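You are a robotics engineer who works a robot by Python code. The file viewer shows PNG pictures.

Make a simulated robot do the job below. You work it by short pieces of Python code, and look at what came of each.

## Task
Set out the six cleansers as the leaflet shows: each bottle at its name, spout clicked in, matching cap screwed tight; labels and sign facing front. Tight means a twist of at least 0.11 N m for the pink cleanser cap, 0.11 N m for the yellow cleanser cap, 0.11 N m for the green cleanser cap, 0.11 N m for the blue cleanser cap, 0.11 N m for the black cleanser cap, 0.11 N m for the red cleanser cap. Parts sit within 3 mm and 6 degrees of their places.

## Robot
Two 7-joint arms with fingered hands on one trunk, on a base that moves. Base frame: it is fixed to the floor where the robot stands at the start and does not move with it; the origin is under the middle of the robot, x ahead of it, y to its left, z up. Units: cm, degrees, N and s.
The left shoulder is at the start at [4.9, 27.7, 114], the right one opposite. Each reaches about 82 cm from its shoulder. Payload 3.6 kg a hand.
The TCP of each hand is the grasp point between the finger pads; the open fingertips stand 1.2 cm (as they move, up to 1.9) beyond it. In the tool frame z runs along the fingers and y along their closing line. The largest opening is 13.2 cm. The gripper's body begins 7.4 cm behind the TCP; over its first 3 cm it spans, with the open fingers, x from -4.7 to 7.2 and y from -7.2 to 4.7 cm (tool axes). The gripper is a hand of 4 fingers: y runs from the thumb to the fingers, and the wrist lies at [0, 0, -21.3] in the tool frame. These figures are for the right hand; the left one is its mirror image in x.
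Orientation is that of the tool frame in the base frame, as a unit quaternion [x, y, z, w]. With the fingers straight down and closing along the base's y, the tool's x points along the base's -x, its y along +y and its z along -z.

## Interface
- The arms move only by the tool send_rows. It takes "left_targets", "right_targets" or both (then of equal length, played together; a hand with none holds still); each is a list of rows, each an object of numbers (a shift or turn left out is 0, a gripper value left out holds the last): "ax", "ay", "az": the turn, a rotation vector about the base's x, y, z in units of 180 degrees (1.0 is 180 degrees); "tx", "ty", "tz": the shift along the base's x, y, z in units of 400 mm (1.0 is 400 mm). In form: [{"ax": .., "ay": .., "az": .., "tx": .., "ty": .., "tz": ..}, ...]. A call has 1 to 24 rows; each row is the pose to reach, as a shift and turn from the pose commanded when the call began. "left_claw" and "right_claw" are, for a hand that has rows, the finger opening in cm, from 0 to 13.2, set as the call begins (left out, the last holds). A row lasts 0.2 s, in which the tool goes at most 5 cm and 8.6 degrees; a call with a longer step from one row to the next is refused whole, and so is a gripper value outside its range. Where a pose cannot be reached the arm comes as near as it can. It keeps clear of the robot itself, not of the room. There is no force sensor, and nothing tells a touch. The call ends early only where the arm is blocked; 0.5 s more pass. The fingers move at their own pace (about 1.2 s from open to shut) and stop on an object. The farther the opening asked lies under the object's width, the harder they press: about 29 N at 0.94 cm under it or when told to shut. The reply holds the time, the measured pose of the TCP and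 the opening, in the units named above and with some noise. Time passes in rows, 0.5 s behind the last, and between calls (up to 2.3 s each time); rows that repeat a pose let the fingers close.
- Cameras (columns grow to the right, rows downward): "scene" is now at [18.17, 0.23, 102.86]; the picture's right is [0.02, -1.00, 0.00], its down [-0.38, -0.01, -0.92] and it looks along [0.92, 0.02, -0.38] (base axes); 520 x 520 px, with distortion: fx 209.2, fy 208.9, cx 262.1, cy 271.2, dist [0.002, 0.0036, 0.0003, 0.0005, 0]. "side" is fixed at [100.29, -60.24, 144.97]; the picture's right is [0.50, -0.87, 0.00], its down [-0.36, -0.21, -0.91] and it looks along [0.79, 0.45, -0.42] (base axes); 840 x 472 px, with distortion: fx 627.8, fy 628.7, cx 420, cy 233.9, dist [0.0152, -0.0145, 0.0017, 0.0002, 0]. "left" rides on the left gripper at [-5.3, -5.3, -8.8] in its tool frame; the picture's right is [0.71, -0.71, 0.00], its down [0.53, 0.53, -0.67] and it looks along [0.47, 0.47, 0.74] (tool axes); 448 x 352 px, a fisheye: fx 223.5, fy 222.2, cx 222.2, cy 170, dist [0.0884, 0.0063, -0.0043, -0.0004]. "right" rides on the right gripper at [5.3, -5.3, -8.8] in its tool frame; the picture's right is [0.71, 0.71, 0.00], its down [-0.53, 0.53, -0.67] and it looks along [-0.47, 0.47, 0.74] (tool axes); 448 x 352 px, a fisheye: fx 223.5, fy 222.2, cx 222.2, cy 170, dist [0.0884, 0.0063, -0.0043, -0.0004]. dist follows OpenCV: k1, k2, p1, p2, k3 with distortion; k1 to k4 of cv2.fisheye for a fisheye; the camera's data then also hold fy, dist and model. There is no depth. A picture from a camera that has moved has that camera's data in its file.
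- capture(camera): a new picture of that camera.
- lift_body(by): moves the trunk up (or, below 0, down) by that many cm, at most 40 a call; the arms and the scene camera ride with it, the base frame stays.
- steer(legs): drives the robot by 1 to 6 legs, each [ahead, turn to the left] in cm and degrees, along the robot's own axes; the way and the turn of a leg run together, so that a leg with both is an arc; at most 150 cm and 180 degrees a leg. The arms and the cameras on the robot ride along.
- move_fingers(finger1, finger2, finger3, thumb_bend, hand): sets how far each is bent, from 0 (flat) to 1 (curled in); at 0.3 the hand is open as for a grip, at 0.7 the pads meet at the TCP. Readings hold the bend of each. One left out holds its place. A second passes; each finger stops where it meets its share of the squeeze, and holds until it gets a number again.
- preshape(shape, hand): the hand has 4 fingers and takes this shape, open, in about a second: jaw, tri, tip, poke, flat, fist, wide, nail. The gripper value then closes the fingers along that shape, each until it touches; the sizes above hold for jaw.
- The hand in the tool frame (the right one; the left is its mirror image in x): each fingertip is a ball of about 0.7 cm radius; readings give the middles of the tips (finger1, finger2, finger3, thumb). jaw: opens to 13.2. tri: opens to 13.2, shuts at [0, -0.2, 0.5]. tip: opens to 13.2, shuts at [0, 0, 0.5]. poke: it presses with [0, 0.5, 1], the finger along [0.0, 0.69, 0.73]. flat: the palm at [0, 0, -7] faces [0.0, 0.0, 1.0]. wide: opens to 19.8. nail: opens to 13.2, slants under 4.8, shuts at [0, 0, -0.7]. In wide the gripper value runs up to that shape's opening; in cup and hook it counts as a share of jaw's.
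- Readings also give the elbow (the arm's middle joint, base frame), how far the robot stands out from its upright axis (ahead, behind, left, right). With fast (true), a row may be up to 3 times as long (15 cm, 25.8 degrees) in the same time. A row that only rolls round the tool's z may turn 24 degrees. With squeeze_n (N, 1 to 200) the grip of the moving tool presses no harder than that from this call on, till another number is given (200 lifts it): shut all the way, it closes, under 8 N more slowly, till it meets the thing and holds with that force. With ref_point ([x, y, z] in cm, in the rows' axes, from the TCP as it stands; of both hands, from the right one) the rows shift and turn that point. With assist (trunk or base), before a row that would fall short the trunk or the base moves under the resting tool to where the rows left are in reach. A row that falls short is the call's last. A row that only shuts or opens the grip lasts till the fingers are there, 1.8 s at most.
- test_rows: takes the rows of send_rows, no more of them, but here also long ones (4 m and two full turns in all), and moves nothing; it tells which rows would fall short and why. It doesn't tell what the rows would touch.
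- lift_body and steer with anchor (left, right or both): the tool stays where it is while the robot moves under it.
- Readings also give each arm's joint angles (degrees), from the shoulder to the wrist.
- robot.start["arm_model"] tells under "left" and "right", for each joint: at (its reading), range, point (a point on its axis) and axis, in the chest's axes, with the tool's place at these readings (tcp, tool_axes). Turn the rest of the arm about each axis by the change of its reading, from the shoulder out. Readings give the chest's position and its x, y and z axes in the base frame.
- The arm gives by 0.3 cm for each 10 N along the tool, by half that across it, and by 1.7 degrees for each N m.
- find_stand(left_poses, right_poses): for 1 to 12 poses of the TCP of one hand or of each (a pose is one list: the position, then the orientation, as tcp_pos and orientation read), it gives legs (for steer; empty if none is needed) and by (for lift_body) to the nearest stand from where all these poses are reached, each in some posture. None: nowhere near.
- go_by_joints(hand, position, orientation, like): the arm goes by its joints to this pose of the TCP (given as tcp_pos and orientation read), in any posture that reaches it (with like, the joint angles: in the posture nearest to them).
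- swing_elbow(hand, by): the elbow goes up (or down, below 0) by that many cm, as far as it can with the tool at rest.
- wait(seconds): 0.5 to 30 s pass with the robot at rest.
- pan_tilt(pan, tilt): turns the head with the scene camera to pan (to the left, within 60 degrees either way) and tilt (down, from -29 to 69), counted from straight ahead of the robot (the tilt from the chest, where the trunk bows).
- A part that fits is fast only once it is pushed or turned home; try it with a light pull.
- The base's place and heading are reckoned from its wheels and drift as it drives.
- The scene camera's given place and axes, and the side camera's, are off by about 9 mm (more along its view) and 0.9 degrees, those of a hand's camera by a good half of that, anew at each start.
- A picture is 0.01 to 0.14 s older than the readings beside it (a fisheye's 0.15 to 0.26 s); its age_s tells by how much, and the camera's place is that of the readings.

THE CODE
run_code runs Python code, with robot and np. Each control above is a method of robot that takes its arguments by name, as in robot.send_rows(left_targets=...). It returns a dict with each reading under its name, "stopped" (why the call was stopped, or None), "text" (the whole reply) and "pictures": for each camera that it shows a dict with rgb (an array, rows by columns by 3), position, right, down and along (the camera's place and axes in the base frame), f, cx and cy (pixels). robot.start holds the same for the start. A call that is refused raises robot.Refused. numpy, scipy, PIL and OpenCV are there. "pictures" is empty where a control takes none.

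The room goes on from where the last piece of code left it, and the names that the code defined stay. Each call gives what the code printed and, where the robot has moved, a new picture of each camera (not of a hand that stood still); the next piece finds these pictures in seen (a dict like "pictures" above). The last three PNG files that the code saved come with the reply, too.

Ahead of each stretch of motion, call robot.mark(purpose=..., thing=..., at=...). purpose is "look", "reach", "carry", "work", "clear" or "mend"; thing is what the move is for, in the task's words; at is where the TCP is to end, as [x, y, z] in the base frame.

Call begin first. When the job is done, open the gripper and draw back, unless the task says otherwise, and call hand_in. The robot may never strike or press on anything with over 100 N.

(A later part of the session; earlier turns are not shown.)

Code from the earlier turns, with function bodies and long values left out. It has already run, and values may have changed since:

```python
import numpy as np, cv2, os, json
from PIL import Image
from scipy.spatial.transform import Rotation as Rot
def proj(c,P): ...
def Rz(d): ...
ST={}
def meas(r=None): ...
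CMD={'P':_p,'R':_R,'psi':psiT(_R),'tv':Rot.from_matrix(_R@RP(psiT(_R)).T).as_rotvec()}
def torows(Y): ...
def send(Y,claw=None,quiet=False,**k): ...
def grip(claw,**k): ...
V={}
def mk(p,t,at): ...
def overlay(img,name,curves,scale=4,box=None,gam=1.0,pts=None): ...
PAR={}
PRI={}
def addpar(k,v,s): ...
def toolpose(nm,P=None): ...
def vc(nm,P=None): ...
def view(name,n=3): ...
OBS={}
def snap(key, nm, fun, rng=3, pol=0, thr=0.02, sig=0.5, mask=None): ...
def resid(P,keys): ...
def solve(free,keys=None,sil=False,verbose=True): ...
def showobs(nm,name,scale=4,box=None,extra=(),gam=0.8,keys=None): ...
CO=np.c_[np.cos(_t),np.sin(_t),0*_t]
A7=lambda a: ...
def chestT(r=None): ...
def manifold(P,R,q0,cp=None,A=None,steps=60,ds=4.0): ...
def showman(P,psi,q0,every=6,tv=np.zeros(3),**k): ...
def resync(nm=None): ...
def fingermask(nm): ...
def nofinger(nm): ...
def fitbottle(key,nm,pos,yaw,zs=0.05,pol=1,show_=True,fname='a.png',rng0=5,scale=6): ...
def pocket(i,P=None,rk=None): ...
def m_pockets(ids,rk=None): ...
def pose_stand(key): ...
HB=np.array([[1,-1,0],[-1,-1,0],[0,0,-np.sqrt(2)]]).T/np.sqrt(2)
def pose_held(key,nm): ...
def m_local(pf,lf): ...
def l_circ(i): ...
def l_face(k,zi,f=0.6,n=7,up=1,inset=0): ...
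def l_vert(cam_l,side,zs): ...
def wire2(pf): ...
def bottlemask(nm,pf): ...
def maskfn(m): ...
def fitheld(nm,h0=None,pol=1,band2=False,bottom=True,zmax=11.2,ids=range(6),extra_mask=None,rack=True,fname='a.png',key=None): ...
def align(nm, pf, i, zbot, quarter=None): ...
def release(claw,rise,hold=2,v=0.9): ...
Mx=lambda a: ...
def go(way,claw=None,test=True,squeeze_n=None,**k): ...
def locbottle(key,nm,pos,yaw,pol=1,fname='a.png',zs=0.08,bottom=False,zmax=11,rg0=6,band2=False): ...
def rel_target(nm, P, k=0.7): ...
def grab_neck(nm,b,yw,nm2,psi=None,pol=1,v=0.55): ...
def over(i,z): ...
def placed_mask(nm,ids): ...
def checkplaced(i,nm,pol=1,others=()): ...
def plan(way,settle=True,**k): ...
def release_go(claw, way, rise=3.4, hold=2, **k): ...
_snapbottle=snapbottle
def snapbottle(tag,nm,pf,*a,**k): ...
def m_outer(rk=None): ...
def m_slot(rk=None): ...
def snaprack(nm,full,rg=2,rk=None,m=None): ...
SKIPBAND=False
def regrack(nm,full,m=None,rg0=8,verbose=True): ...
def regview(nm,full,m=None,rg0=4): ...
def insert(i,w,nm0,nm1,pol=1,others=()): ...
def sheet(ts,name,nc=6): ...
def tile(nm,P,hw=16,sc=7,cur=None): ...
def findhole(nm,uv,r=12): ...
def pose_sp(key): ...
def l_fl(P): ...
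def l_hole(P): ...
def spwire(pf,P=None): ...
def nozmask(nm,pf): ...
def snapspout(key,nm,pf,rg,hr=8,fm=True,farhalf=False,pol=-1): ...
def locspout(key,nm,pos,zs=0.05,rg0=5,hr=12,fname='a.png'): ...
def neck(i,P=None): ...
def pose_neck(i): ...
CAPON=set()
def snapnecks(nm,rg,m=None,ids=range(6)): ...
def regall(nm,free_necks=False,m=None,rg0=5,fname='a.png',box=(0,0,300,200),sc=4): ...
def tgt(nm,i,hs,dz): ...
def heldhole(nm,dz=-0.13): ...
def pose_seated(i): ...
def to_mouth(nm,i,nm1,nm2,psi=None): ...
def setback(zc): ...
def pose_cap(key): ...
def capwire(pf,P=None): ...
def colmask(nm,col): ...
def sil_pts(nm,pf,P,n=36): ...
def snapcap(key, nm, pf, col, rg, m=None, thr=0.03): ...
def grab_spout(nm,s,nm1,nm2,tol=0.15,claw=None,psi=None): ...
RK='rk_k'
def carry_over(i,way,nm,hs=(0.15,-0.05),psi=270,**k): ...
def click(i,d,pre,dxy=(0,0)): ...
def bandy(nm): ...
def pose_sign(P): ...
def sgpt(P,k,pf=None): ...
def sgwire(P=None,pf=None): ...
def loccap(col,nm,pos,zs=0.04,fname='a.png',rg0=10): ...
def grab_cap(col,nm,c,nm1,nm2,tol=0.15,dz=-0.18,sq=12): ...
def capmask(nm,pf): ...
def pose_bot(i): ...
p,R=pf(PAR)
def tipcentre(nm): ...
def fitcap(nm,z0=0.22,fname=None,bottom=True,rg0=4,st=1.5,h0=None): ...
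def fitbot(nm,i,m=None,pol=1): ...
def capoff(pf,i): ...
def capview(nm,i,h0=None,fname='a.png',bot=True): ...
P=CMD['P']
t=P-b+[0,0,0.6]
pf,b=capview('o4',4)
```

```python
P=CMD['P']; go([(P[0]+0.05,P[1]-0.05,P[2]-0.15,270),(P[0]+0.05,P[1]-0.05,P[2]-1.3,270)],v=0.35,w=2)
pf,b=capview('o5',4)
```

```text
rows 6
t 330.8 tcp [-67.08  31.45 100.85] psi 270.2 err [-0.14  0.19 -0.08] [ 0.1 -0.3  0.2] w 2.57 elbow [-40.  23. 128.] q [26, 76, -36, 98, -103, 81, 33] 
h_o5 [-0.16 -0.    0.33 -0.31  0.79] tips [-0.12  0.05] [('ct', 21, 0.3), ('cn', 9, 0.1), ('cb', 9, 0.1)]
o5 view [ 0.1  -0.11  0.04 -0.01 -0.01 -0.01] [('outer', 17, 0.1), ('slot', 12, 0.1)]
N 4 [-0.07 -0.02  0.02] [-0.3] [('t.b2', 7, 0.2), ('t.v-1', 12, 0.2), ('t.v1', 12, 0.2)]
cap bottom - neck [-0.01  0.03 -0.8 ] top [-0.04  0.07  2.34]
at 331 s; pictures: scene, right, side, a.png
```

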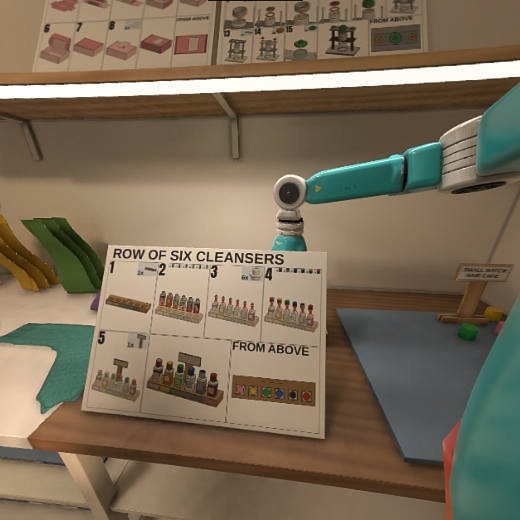

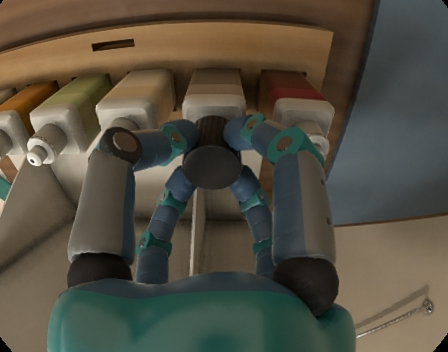

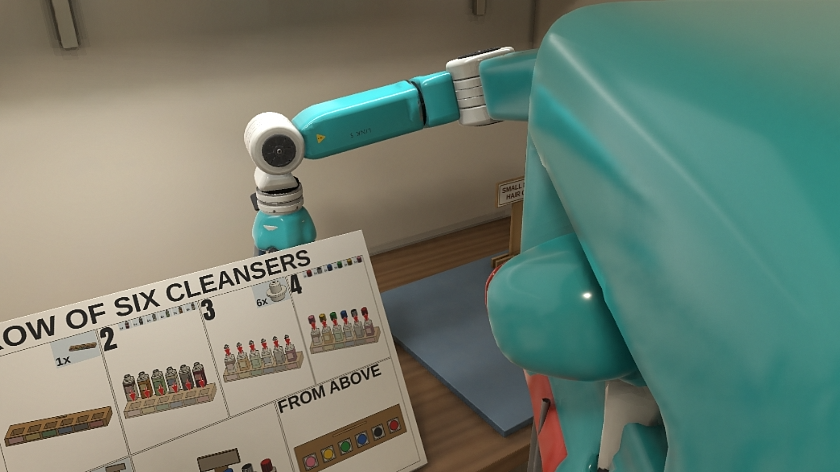

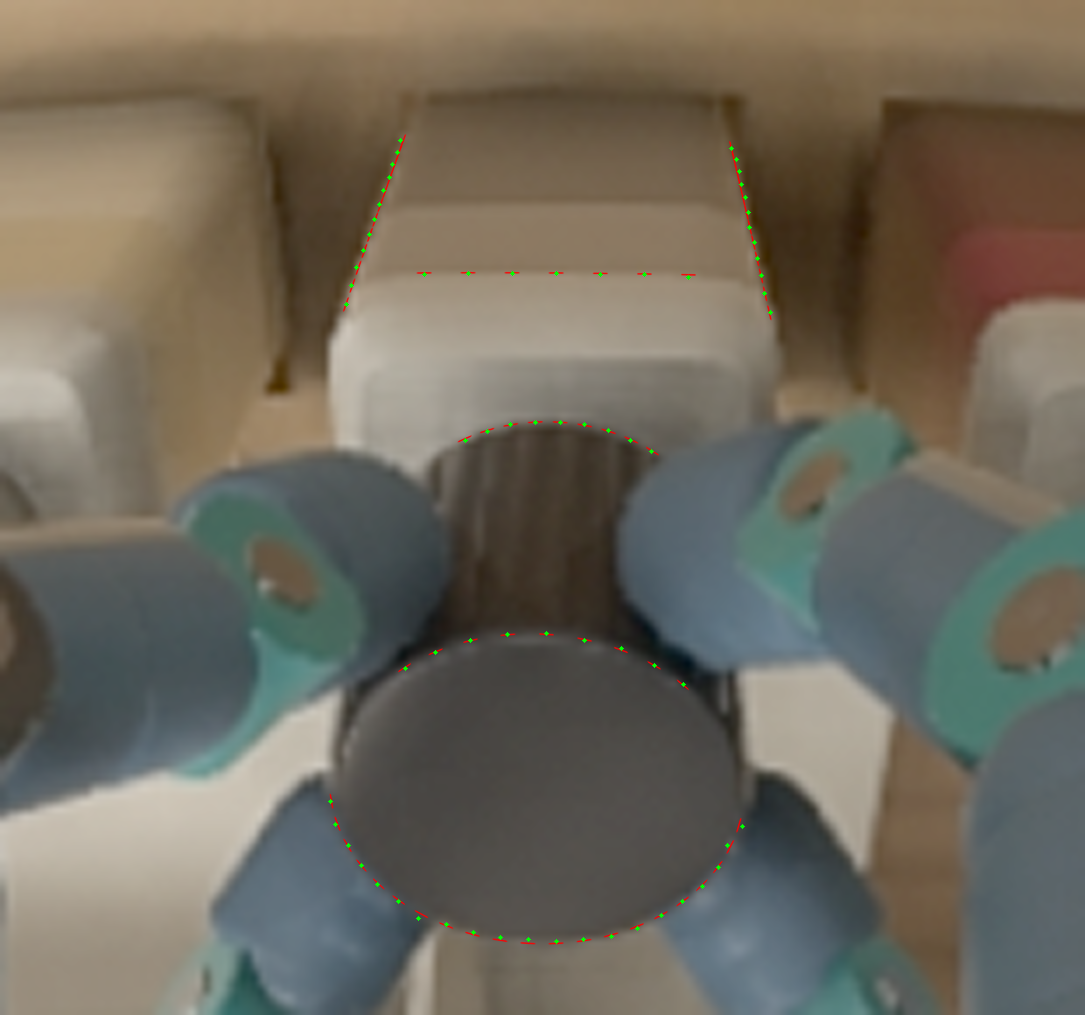

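```python
P=CMD['P']; go([(P[0],P[1],P[2]-0.55,270)],v=0.25,w=2)
pf,b=capview('o6',4); print(ST['right_fingertips'])
```

```text
rows 5
t 332.3 tcp [-66.94  31.35 100.63] psi 270.1 err [0.   0.09 0.25] [ 0.2 -0.1  0.1] w 2.62 elbow [-40.  23. 127.] q [26, 76, -36, 98, -103, 81, 33] 
h_o6 [-0.18 -0.02  0.39 -0.28  0.6 ] tips [-0.18 -0.01] [('ct', 20, 0.2), ('cn', 9, 0.2), ('cb', 9, 0.1)]
o6 view [ 0.05 -0.09  0.06 -0.    0.   -0.  ] [('outer', 17, 0.1), ('slot', 12, 0.1)]
N 4 [-0.08 -0.1   0.02] [-0.12] [('t.b2', 7, 0.2), ('t.v-1', 12, 0.2), ('t.v1', 12, 0.3)]
cap bottom - neck [-0.01  0.01 -0.93] top [-0.03  0.03  2.22]
[[1.9, 0.01, 0.48], [-0.03, 2.07, 0.55], [-2.14, 0.05, 0.44], [-0.02, -1.79, 0.6]]
at 332 s; pictures: scene, side, a.png
```

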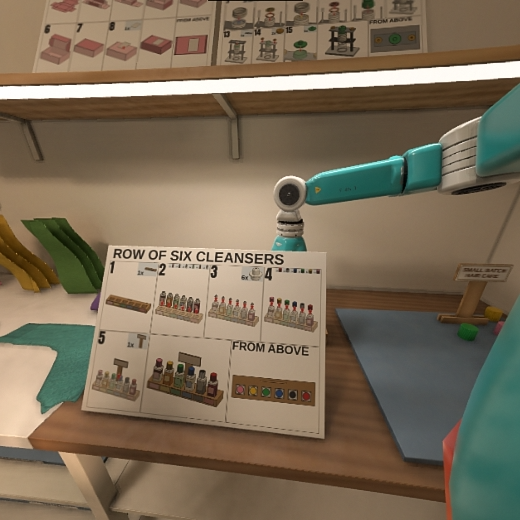

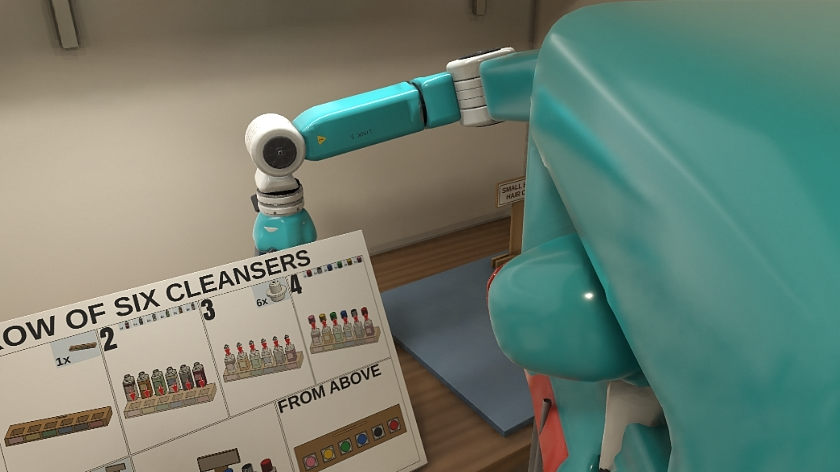

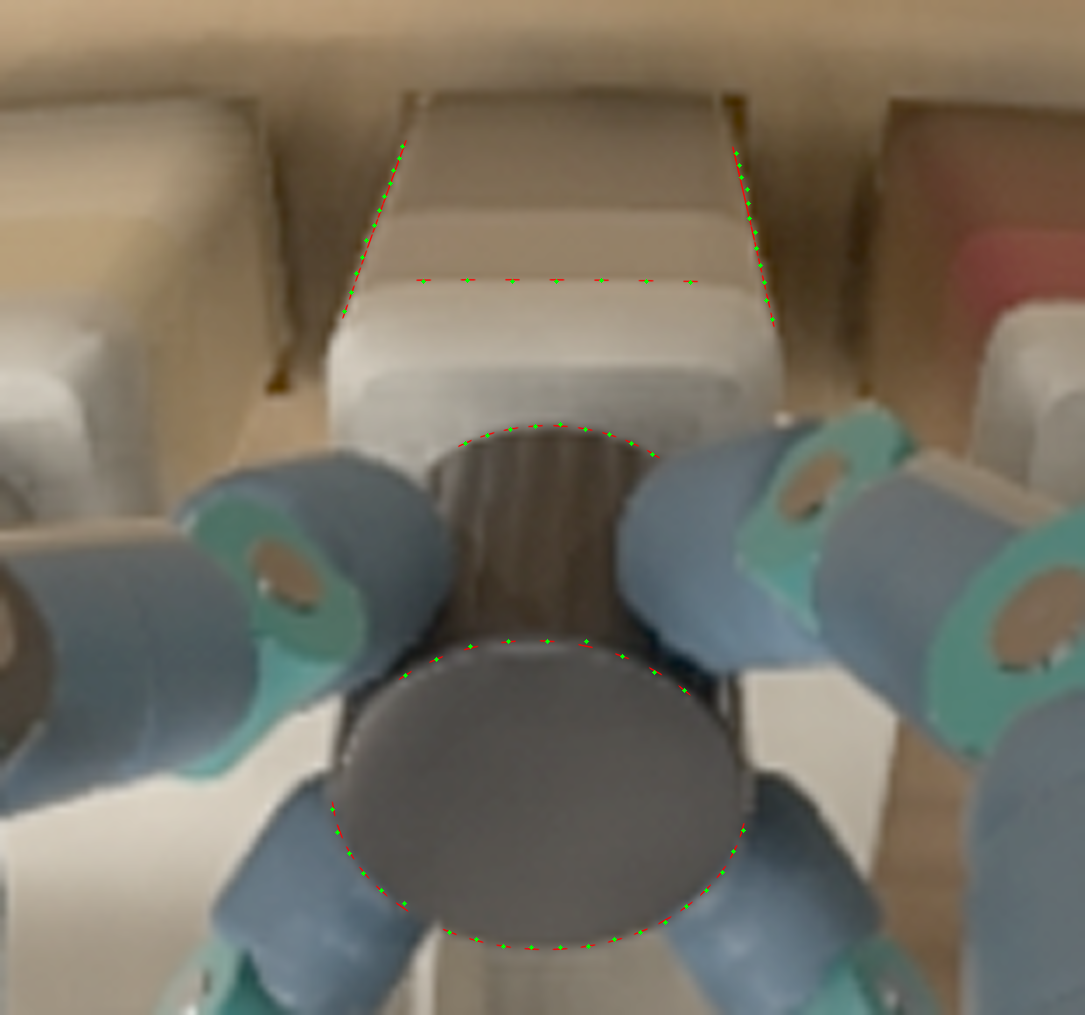

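```python
def m_outer(rk=None):
    rk=rk or RK
    def f(P):
        A=Rz(P[rk][2]); a,bk,fr=P['rout']; X=[];O=[];Tn=[]
        for t in np.linspace(-18.5,18.5,24): X.append([t,bk,0]);O.append([0,1,0]);Tn.append([1,0,0])
        for sg in(-1,1):
            for t in np.linspace(-3,5.3,7): X.append([sg*a,t,0]);O.append([sg,0,0]);Tn.append([0,1,0])
        return np.array(X)@A.T+np.r_[P[rk][:2],P['rz']],np.array(O)@A.T,np.array(Tn)@A.T
    return f
def placed_mask(nm,ids):
    m=np.zeros((352,448),np.uint8); c=vc(nm)
    for i in ids:
        m|=bottlemask(nm,lambda P:(np.r_[pocket(i)[:2],98.7],Rz(0)))
        r,h=(1.7,2.2) if i in CAPON else (1.25,1.4); X=np.r_[neck(i)+CO*r+[0,0,h],neck(i)+CO*r-[0,0,1.8]]
        if ((X-c['position'])@c['along']).min()>0: cv2.fillConvexPoly(m,cv2.convexHull(proj(c,X).round().astype(np.int32)),1)
    return m
def twist(psi1,off=(0,0),dz=0,rate=15,claw=None,settle=True,**k):
    # turn about the axis of the cap, which lies at off (table frame, now) from the TCP
    P=CMD['P'].copy(); p0=CMD['psi']; n=int(np.ceil(abs(psi1-p0)/rate))+1; s=np.linspace(0,1,n+1)[1:]
    w_=np.minimum(1,np.minimum(np.arange(1,n+1),np.arange(n,0,-1))/2.); s=np.cumsum(w_)/w_.sum()
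    if settle: s=np.r_[s[:-1],1-(1-s[-2])*0.12,1]
    o=np.r_[off[:2],0]; Y=np.array([np.r_[P+o-Rz((psi1-p0)*a)@o+[0,0,dz*a],p0+(psi1-p0)*a,CMD['tv']] for a in s])
    t=robot.test_rows(right_targets=torows(Y[:24]))['text'].split('\n')[0]
    if not t.startswith('every'): raise RuntimeError(t)
    print('rows',len(Y)); return send(Y,claw,**k)
def capoffset(nm,pf): return (pf(PAR)[0]-toolpose(nm)[0])[:2]
mk('work','black cleanser cap',CMD['P'])
twist(140,capoffset('o6',pf),dz=-0.03)
view('o7',5); pf=fitcap('o7'); regall('o7',m=capmask('o7',pf),fname='a.png',box=(0,0,448,300),sc=3); capoff(pf,4)
Image.fromarray(np.hstack([overlay(V[x],None,[],7,(170,95,255,195),0.5) for x in ('o6','o7')])).save('b.png')
```

```text
rows 11
t 335.0 tcp [-66.8   31.21 100.55] psi 140.2 err [-0.03  0.22  0.2 ] [-0.3  0.   0.2] w 2.58 elbow [-39.  22. 125.] q [20, 72, -27, 98, -107, 86, 162] 
h_o7 [-0.19 -0.03  0.41  0.26  0.27] tips [-0.18 -0.01] [('ct', 21, 0.6), ('cn', 9, 0.2), ('cb', 9, 0.2)]
o7 view [ 0.09 -0.29 -0.08 -0.04 -0.01 -0.01] [('outer', 6, 0.2)]
cap bottom - neck [-0.01  0.26 -1.1 ] top [-0.    0.25  2.04]
at 335 s; pictures: scene, right, side, a.png, b.png
```

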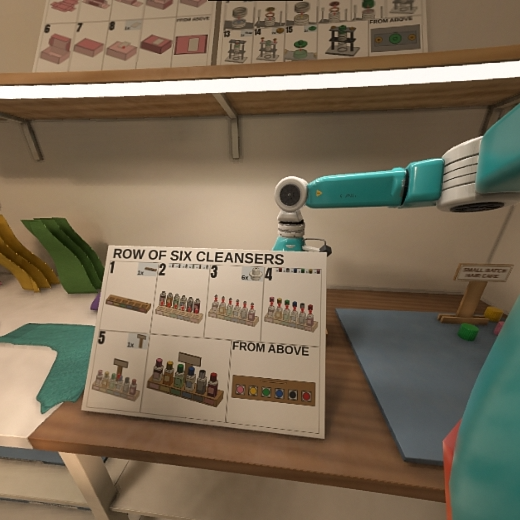

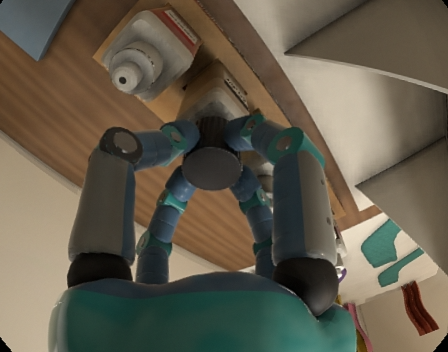

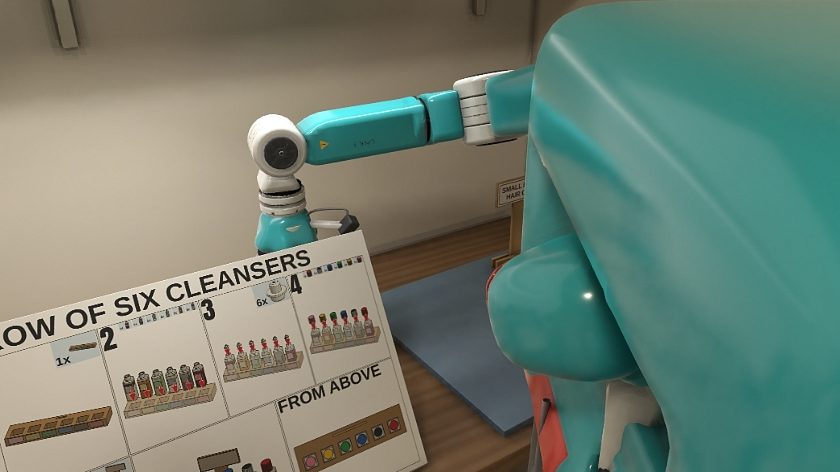

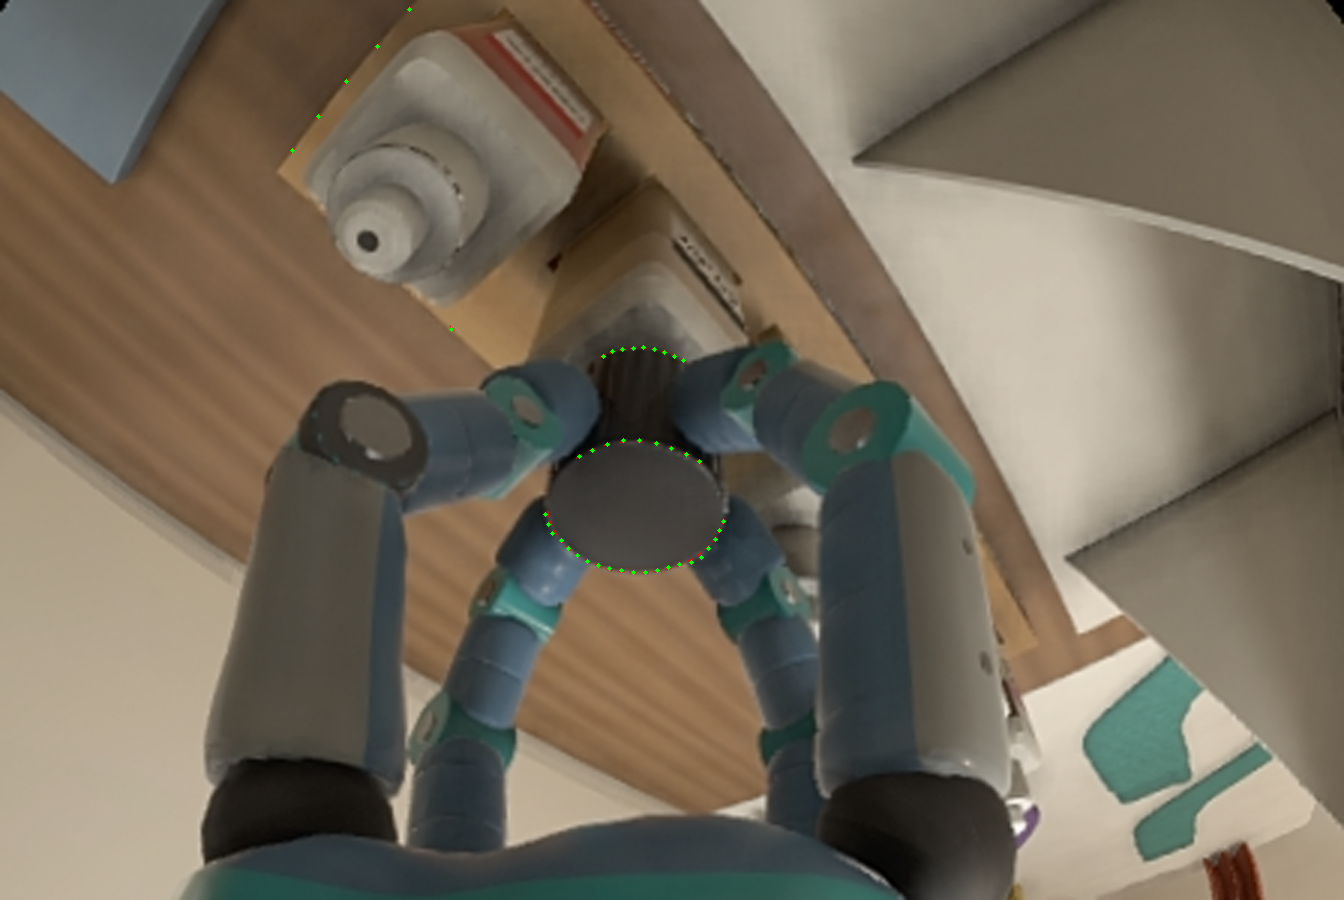

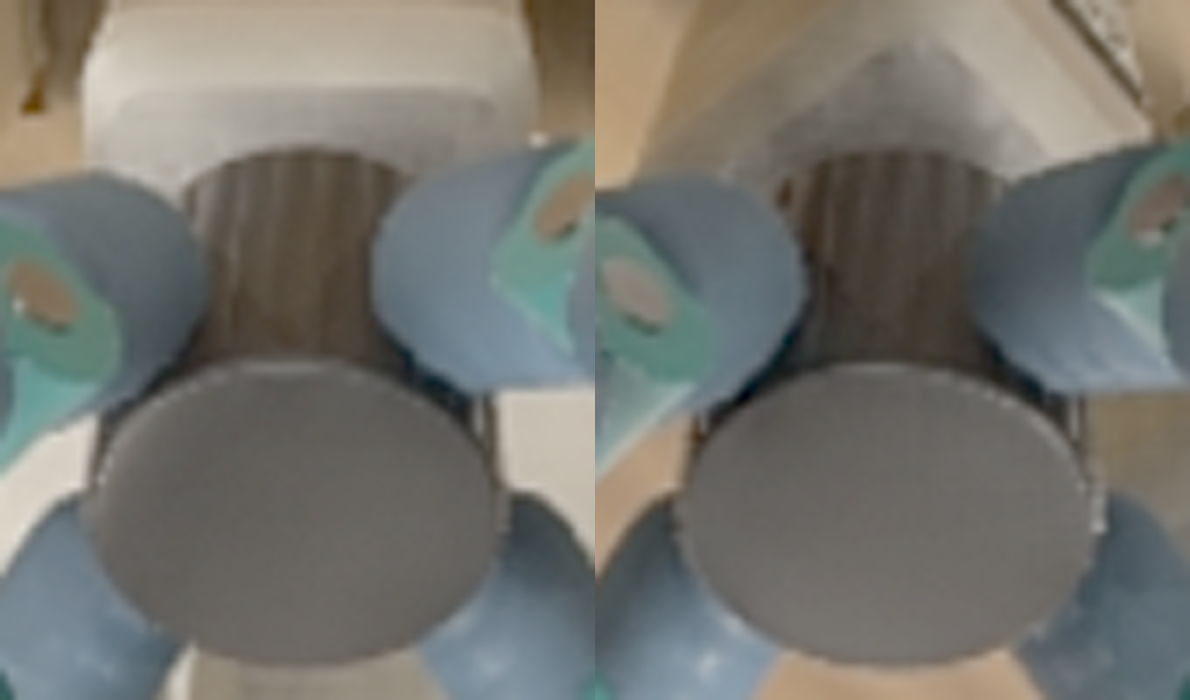

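```python
def windback(psi1,C,z1,claw=4.2,lift=1.2,rate=22):
    # open, rise a little, turn back about the cap's axis C, sink again
    P=CMD['P'].copy(); p0=CMD['psi']; z0=meas()[0][2]; n=int(np.ceil(abs(psi1-p0)/rate))+2
    w_=np.minimum(1,np.minimum(np.arange(1,n+1),np.arange(n,0,-1))/3.); s=np.cumsum(w_)/w_.sum(); s*=1
    Y=[np.r_[P[:2],z0,p0,CMD['tv']],np.r_[(P[:2]+C)/2,z0+lift*0.4,p0,CMD['tv']],np.r_[C,z0+lift,p0+3,CMD['tv']]]
    Y+=[np.r_[C,z0+lift,p0+3+(psi1-p0-6)*a,CMD['tv']] for a in s]
    Y+=[np.r_[C,z1+(z0+lift-z1)*a,psi1,CMD['tv']] for a in (0.55,0.15,0.02,0)]
    Y=np.array(Y); print('rows',len(Y),'max step',np.abs(np.diff(Y[:,3])).max())
    t=robot.test_rows(right_targets=torows(Y[:24]))['text'].split('\n')[0]
    if not t.startswith('every'): raise RuntimeError(t)
    return send(Y,claw)
off=capoffset('o7',pf); C=CMD['P'][:2]+off; print(off,C); z1=meas()[0][2]+0.15
windback(400,C,z1)
view('o8',5); pf=fitcap('o8',h0=[0,0,0.2,0,0,0],fname='a.png',rg0=6); print(capoffset('o8',pf))
```

```text
[-0.17  0.11] [-66.94  31.09]
rows 21 max step 21.166666666666686
t 339.4 tcp [-66.99  31.22 100.74] psi 40.2 err [-0.05  0.12  0.04] [ 0.1 -0.1  0.2] w 4.13 elbow [-40.  23. 129.] q [30, 79, -44, 99, -100, 76, -95] 
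h_o8 [-0.06  0.11  0.27  0.22  0.77] tips [ 0.03 -0.02] [('ct', 21, 0.3), ('cn', 9, 0.3), ('cb', 9, 0.1)]
[ 0.12 -0.04]
at 339 s; pictures: scene, right, side, a.png
```

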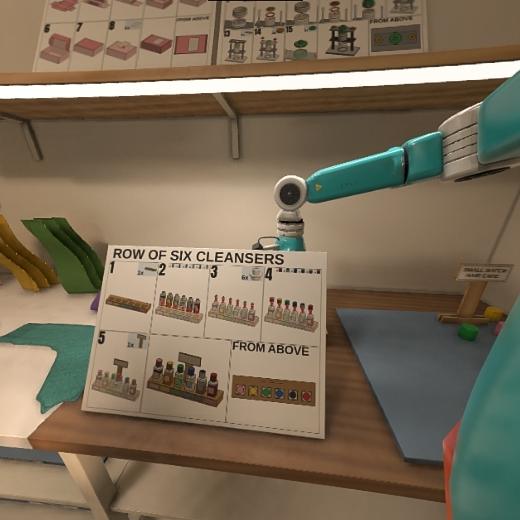

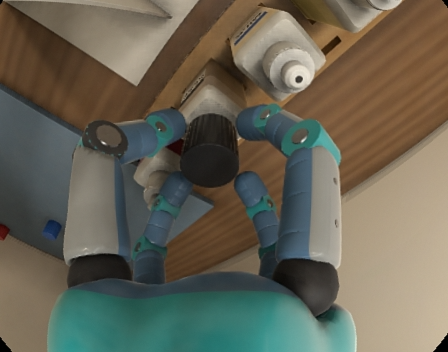

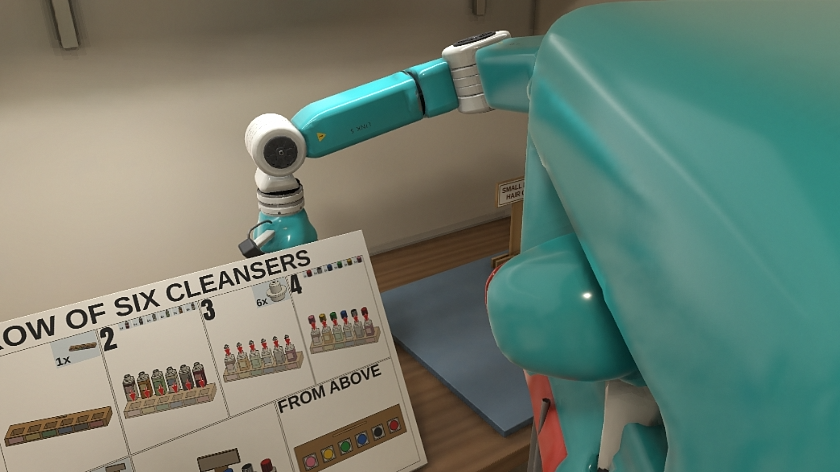

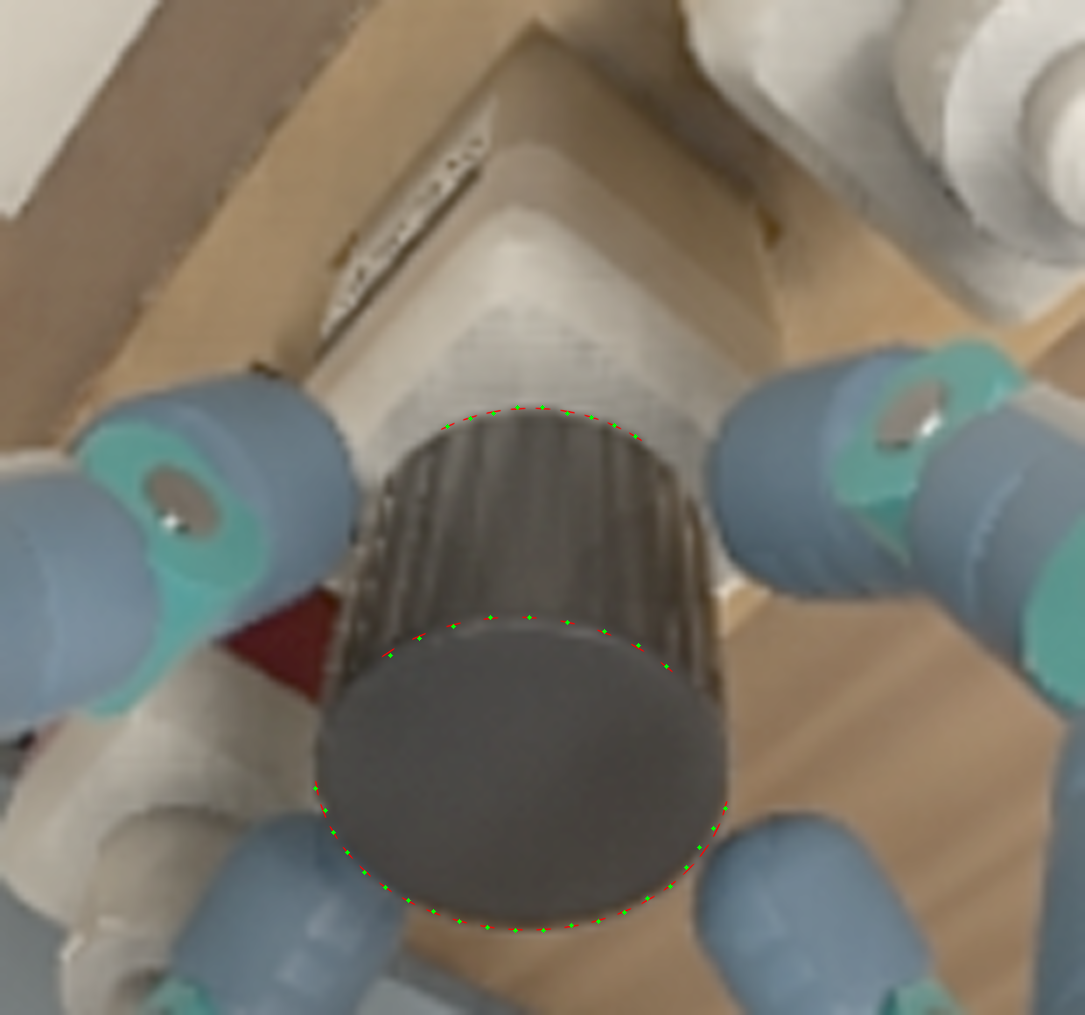

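```python
def lag(n=8):
    rs=[robot.capture(camera='right') for _ in range(n)]
    e=np.mean([np.degrees(Rot.from_matrix(meas(r)[1]@CMD['R'].T).as_rotvec()) for r in rs],0); p=np.mean([meas(r)[0] for r in rs],0)
    print('lag deg',e,'pos err',p-CMD['P'],'z',round(p[2],2),'tips',rs[-1]['right_fingertips'],rs[-1]['right_width']); return e[2]
grip(0,squeeze_n=12); view('o9',5); pf=fitcap('o9'); off=capoffset('o9',pf); lag()
twist(270,off,dz=-0.25)
pf,b=capview('o10',4); lag()
Image.fromarray(np.hstack([overlay(V[x],None,[],7,(170,95,255,195),0.5) for x in ('o9','o10')])).save('b.png')
```

```text
t 340.5 tcp [-67.    31.24 100.72] psi 40.2 err [-0.06  0.15  0.02] [ 0.1 -0.1  0.2] w 2.61 elbow [-40.  23. 129.] q [30, 79, -44, 99, -100, 76, -95] 
h_o9 [-0.15 -0.07  0.24  0.46  0.26] tips [-0.2  -0.07] [('ct', 20, 0.1), ('cn', 9, 0.3), ('cb', 9, 0.0)]
Traceback (most recent call last):
  File "code143", line 5, in <module>
    grip(0,squeeze_n=12); view('o9',5); pf=fitcap('o9'); off=capoffset('o9',pf); lag()
                                                                                 ~~~^^
  File "code143", line 3, in lag
    e=np.mean([np.degrees(Rot.from_matrix(meas(r)[1]@CMD['R'].T).as_rotvec()) for r in rs],0); p=np.mean([meas(r)[0] for r in rs],0)
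                                          ~~~~^^^
  File "code29", line 13, in meas
    r=r or ST; return T(r['right_tcp_pos']),RT@Rot.from_quat(r['right_orientation']).as_matrix()
                        ~^^^^^^^^^^^^^^^^^
KeyError: 'right_tcp_pos'
at 341 s; pictures: scene, right, side
```

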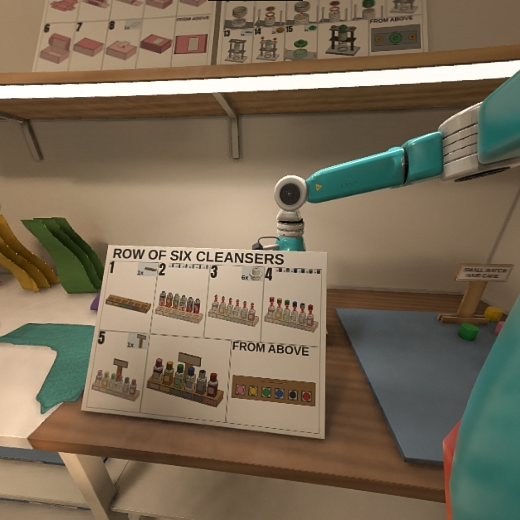

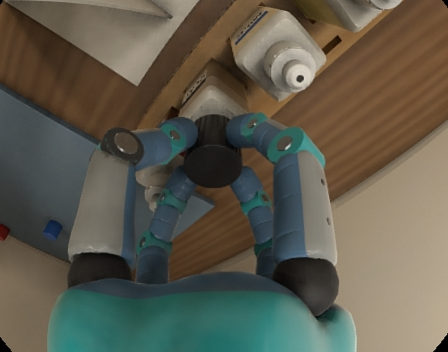

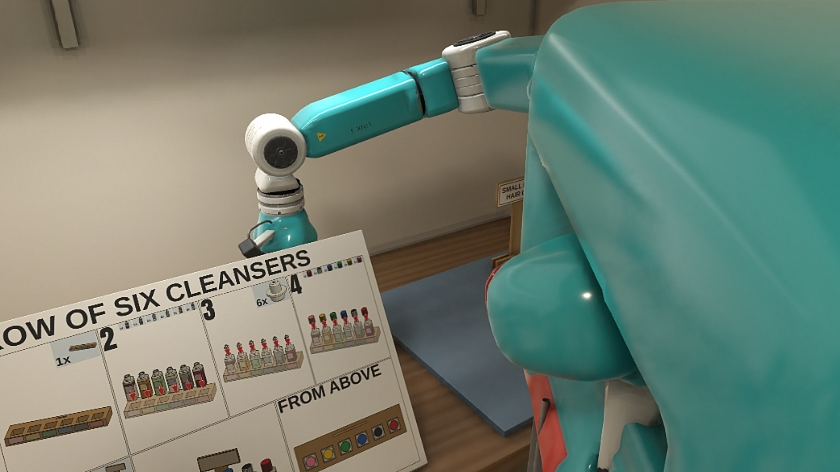

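```python
def lag(nm):
    P=dict(PAR); P['v_'+nm]=np.zeros(6); p,R=toolpose(nm,P); C=V[nm]['cmd']; st=V[nm]['st']
    e=np.degrees(Rot.from_matrix(R@C['R'].T).as_rotvec()); e2=np.degrees(Rot.from_matrix(meas(st)[1]@C['R'].T).as_rotvec())
    print(nm,'lag deg',e,e2,'pos err',p-C['P'],'z',round(p[2],2),'tips',st['right_fingertips'],st['right_width']); return e2[2]
for x in ('o5','o6','o7','o8','o9'): lag(x)
twist(270,off,dz=-0.25)
pf,b=capview('o10',4); lag('o10')
Image.fromarray(np.hstack([overlay(V[x],None,[],7,(170,95,255,195),0.5) for x in ('o9','o10')])).save('b.png')
```

```text
o5 lag deg [ 0.04 -0.17  0.12] [ 0.11 -0.34  0.21] pos err [-0.05  0.02 -0.13] z 100.8 tips [[1.9, 0.01, 0.48], [-0.03, 2.07, 0.55], [-2.14, 0.05, 0.44], [0.07, -1.97, 0.48]] 2.57
o6 lag deg [ 0.23 -0.06  0.11] [ 0.23 -0.12  0.09] pos err [-0.02 -0.1   0.22] z 100.6 tips [[1.9, 0.01, 0.48], [-0.03, 2.07, 0.55], [-2.14, 0.05, 0.44], [-0.02, -1.79, 0.6]] 2.62
o7 lag deg [-0.19  0.16  0.14] [-0.26  0.01  0.17] pos err [-0.02  0.31  0.2 ] z 100.55 tips [[1.9, 0.01, 0.48], [-0.03, 2.07, 0.55], [-2.14, 0.05, 0.44], [-0.02, -1.79, 0.6]] 2.58
o8 lag deg [ 0.27 -0.03  0.1 ] [ 0.13 -0.09  0.19] pos err [ 0.17  0.11 -0.  ] z 100.7 tips [[2.88, -0.01, 0.59], [-0.11, 2.77, 0.5], [-2.81, -0.02, 0.49], [0.03, -2.79, 0.5]] 4.13
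o9 lag deg [ 0.28 -0.02  0.07] [ 0.13 -0.09  0.19] pos err [ 0.16  0.13 -0.02] z 100.68 tips [[1.89, -0.03, 0.48], [-0.07, 2.19, 0.52], [-2.08, -0.01, 0.51], [0.03, -1.81, 0.46]] 2.61
rows 11
t 343.0 tcp [-66.8   31.54 100.36] psi 270.0 err [ 0.14  0.15 -0.09] [-0.  -0.2 -0. ] w 2.61 elbow [-40.  23. 127.] q [26, 76, -36, 97, -103, 81, 33] 
h_o10 [-0.19 -0.08  0.35 -0.18  0.77] tips [-0.16 -0.11] [('ct', 20, 0.4), ('cn', 9, 0.2), ('cb', 9, 0.1)]
o10 view [ 0.06  0.07  0.    0.   -0.01  0.05] [('outer', 11, 0.7), ('slot', 4, 0.4)]
N 4 [-0.09  0.18  0.01] [-2.15] [('t.b2', 7, 0.5), ('t.v-1', 12, 0.2), ('t.v1', 12, 0.2)]
cap bottom - neck [-0.01  0.04 -1.11] top [-0.04  0.09  2.03]
o10 lag deg [-0.13 -0.23 -0.03] [-0.02 -0.16 -0.04] pos err [-0.12 -0.04  0.06] z 100.51 tips [[1.89, -0.03, 0.48], [-0.07, 2.19, 0.52], [-1.97, 0.01, 0.48], [0.03, -1.81, 0.46]] 2.61
at 343 s; pictures: scene, right, side, a.png, b.png
```

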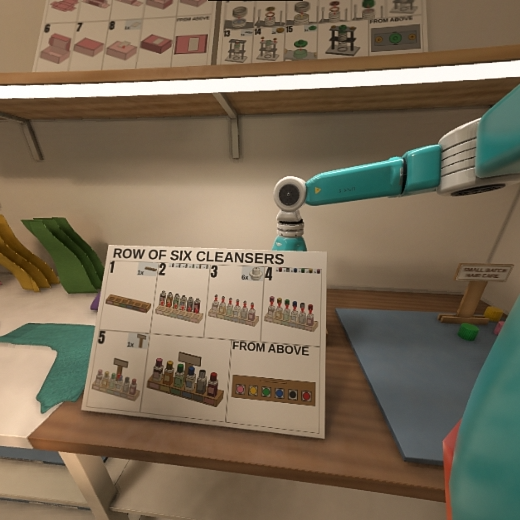

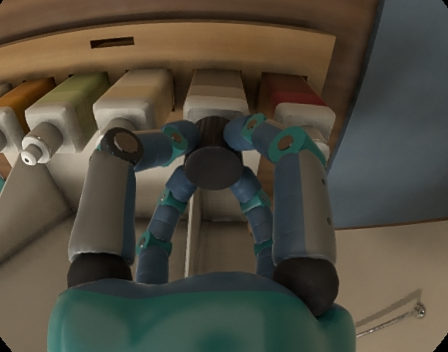

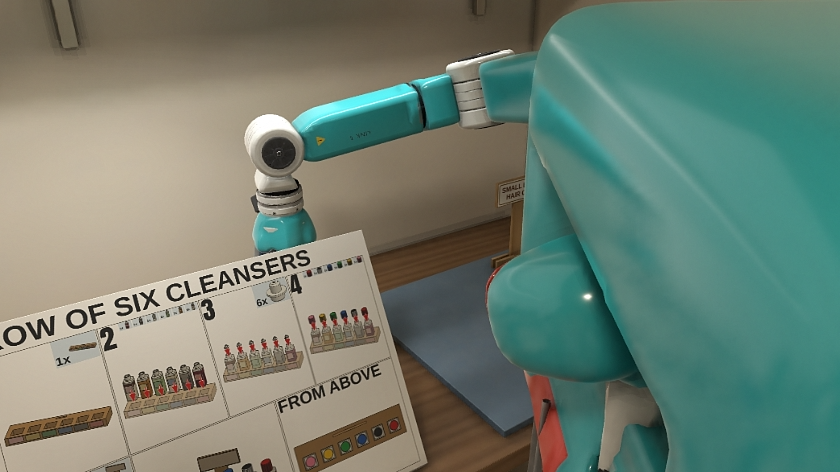

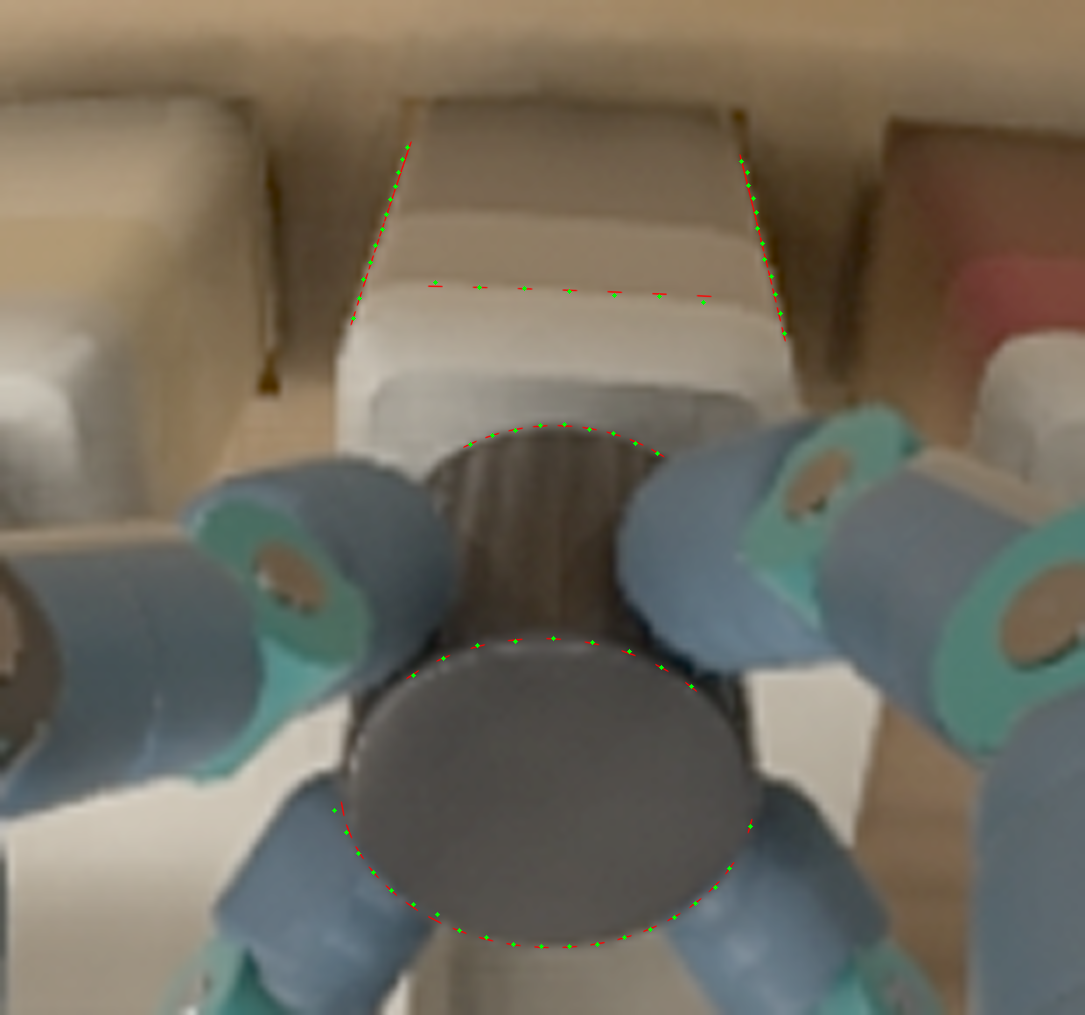

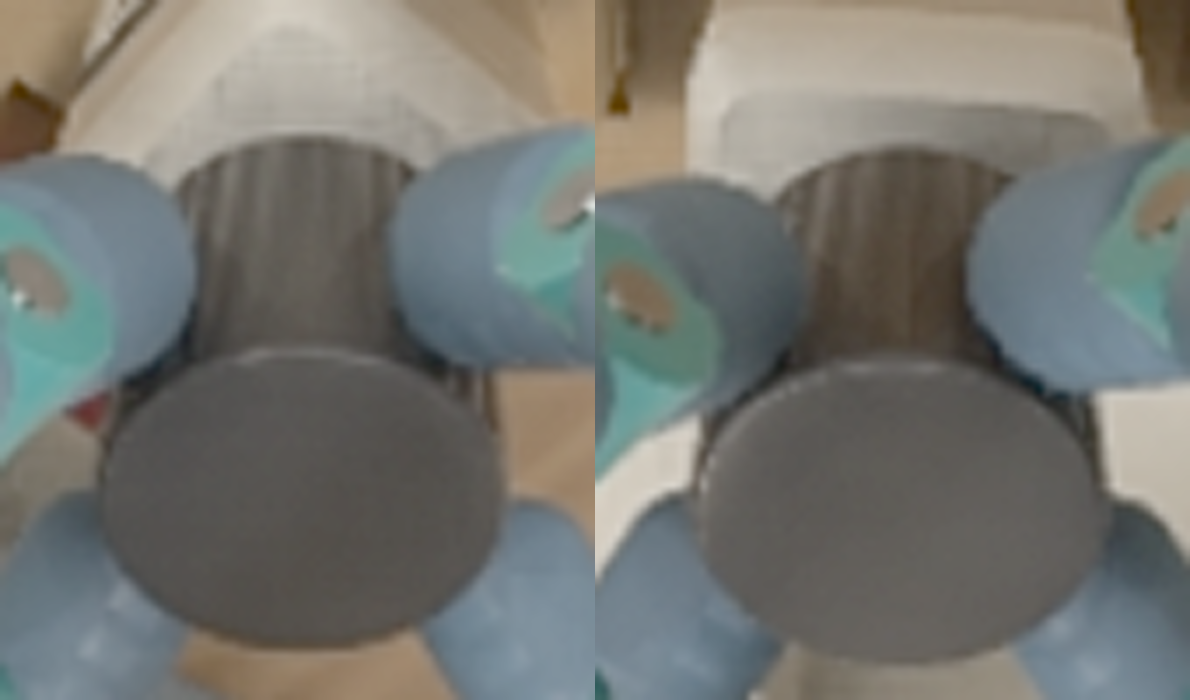

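```python
def m_front(rk=None):
    rk=rk or RK
    def f(P):
        A=Rz(P[rk][2]); a,bk,fr=P['rout']; t=np.linspace(-18.5,18.5,30); X=np.c_[t,0*t+fr,0*t]
        return X@A.T+np.r_[P[rk][:2],P['rz']],np.tile(A@[0,-1,0],(30,1)),np.tile(A@[1,0,0],(30,1))
    return f
def fitrack(nm,rk0=None,m=None,rg0=8,fname=None,front=False,zero=True):
    global RK
    old=RK; key='rk_'+nm; addpar(key,PAR[rk0 or RK],[1,1,3]); RK=key
    if zero: PAR['v_'+nm]=np.array([0.12,-0.15,0,0,0,0.])
    for rg in (rg0,4,2,1.5):
        snaprack(nm,range(6),rg,m=m); ks=[(nm,'outer'),(nm,'slot')]
        if front: snap('front',nm,m_front(),rg,-1,thr=0.012,sig=0.7,mask=maskfn(fingermask(nm)|placed_mask(nm,range(6)))); ks.append((nm,'front'))
        solve([key],ks,verbose=False)
    print(nm,'rack',PAR[key],[(k[1],len(r),round(float(np.sqrt(np.mean(r**2)))*OBS[k][4],1)) for k,r in zip(ks,resid(PAR,ks)) if len(r)])
    if fname: showobs(nm,fname,3,(0,0,448,260),keys=['outer','slot','front'])
    RK=old; return key
print(PAR[RK])
fitrack('o6'); fitrack('o7',front=True); fitrack('o8',front=True); fitrack('o9',front=True,fname='b.png'); fitrack('o10',fname='a.png',rg0=10)
Image.fromarray(np.vstack([overlay(V[x],None,[],3,(0,0,448,170),0.7) for x in ('o6','o10')])).save('c.png')
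```

```text
[-76.1   31.06  -0.54]
o6 rack [-76.03  31.    -0.55] [('outer', 24, 0.2), ('slot', 12, 0.2)]
o7 rack [-76.05  31.33  -0.75] [('outer', 4, 0.2), ('front', 10, 0.1)]
o8 rack [-76.09  31.16  -0.81] [('outer', 2, 0.0), ('slot', 2, 0.1), ('front', 10, 0.2)]
o9 rack [-76.09  31.18  -0.6 ] [('outer', 3, 0.0), ('slot', 2, 0.1), ('front', 11, 0.2)]
o10 rack [-76.15  31.37  -2.51] [('outer', 24, 0.1), ('slot', 12, 0.1)]
at 343 s; pictures: b.png, a.png, c.png
```

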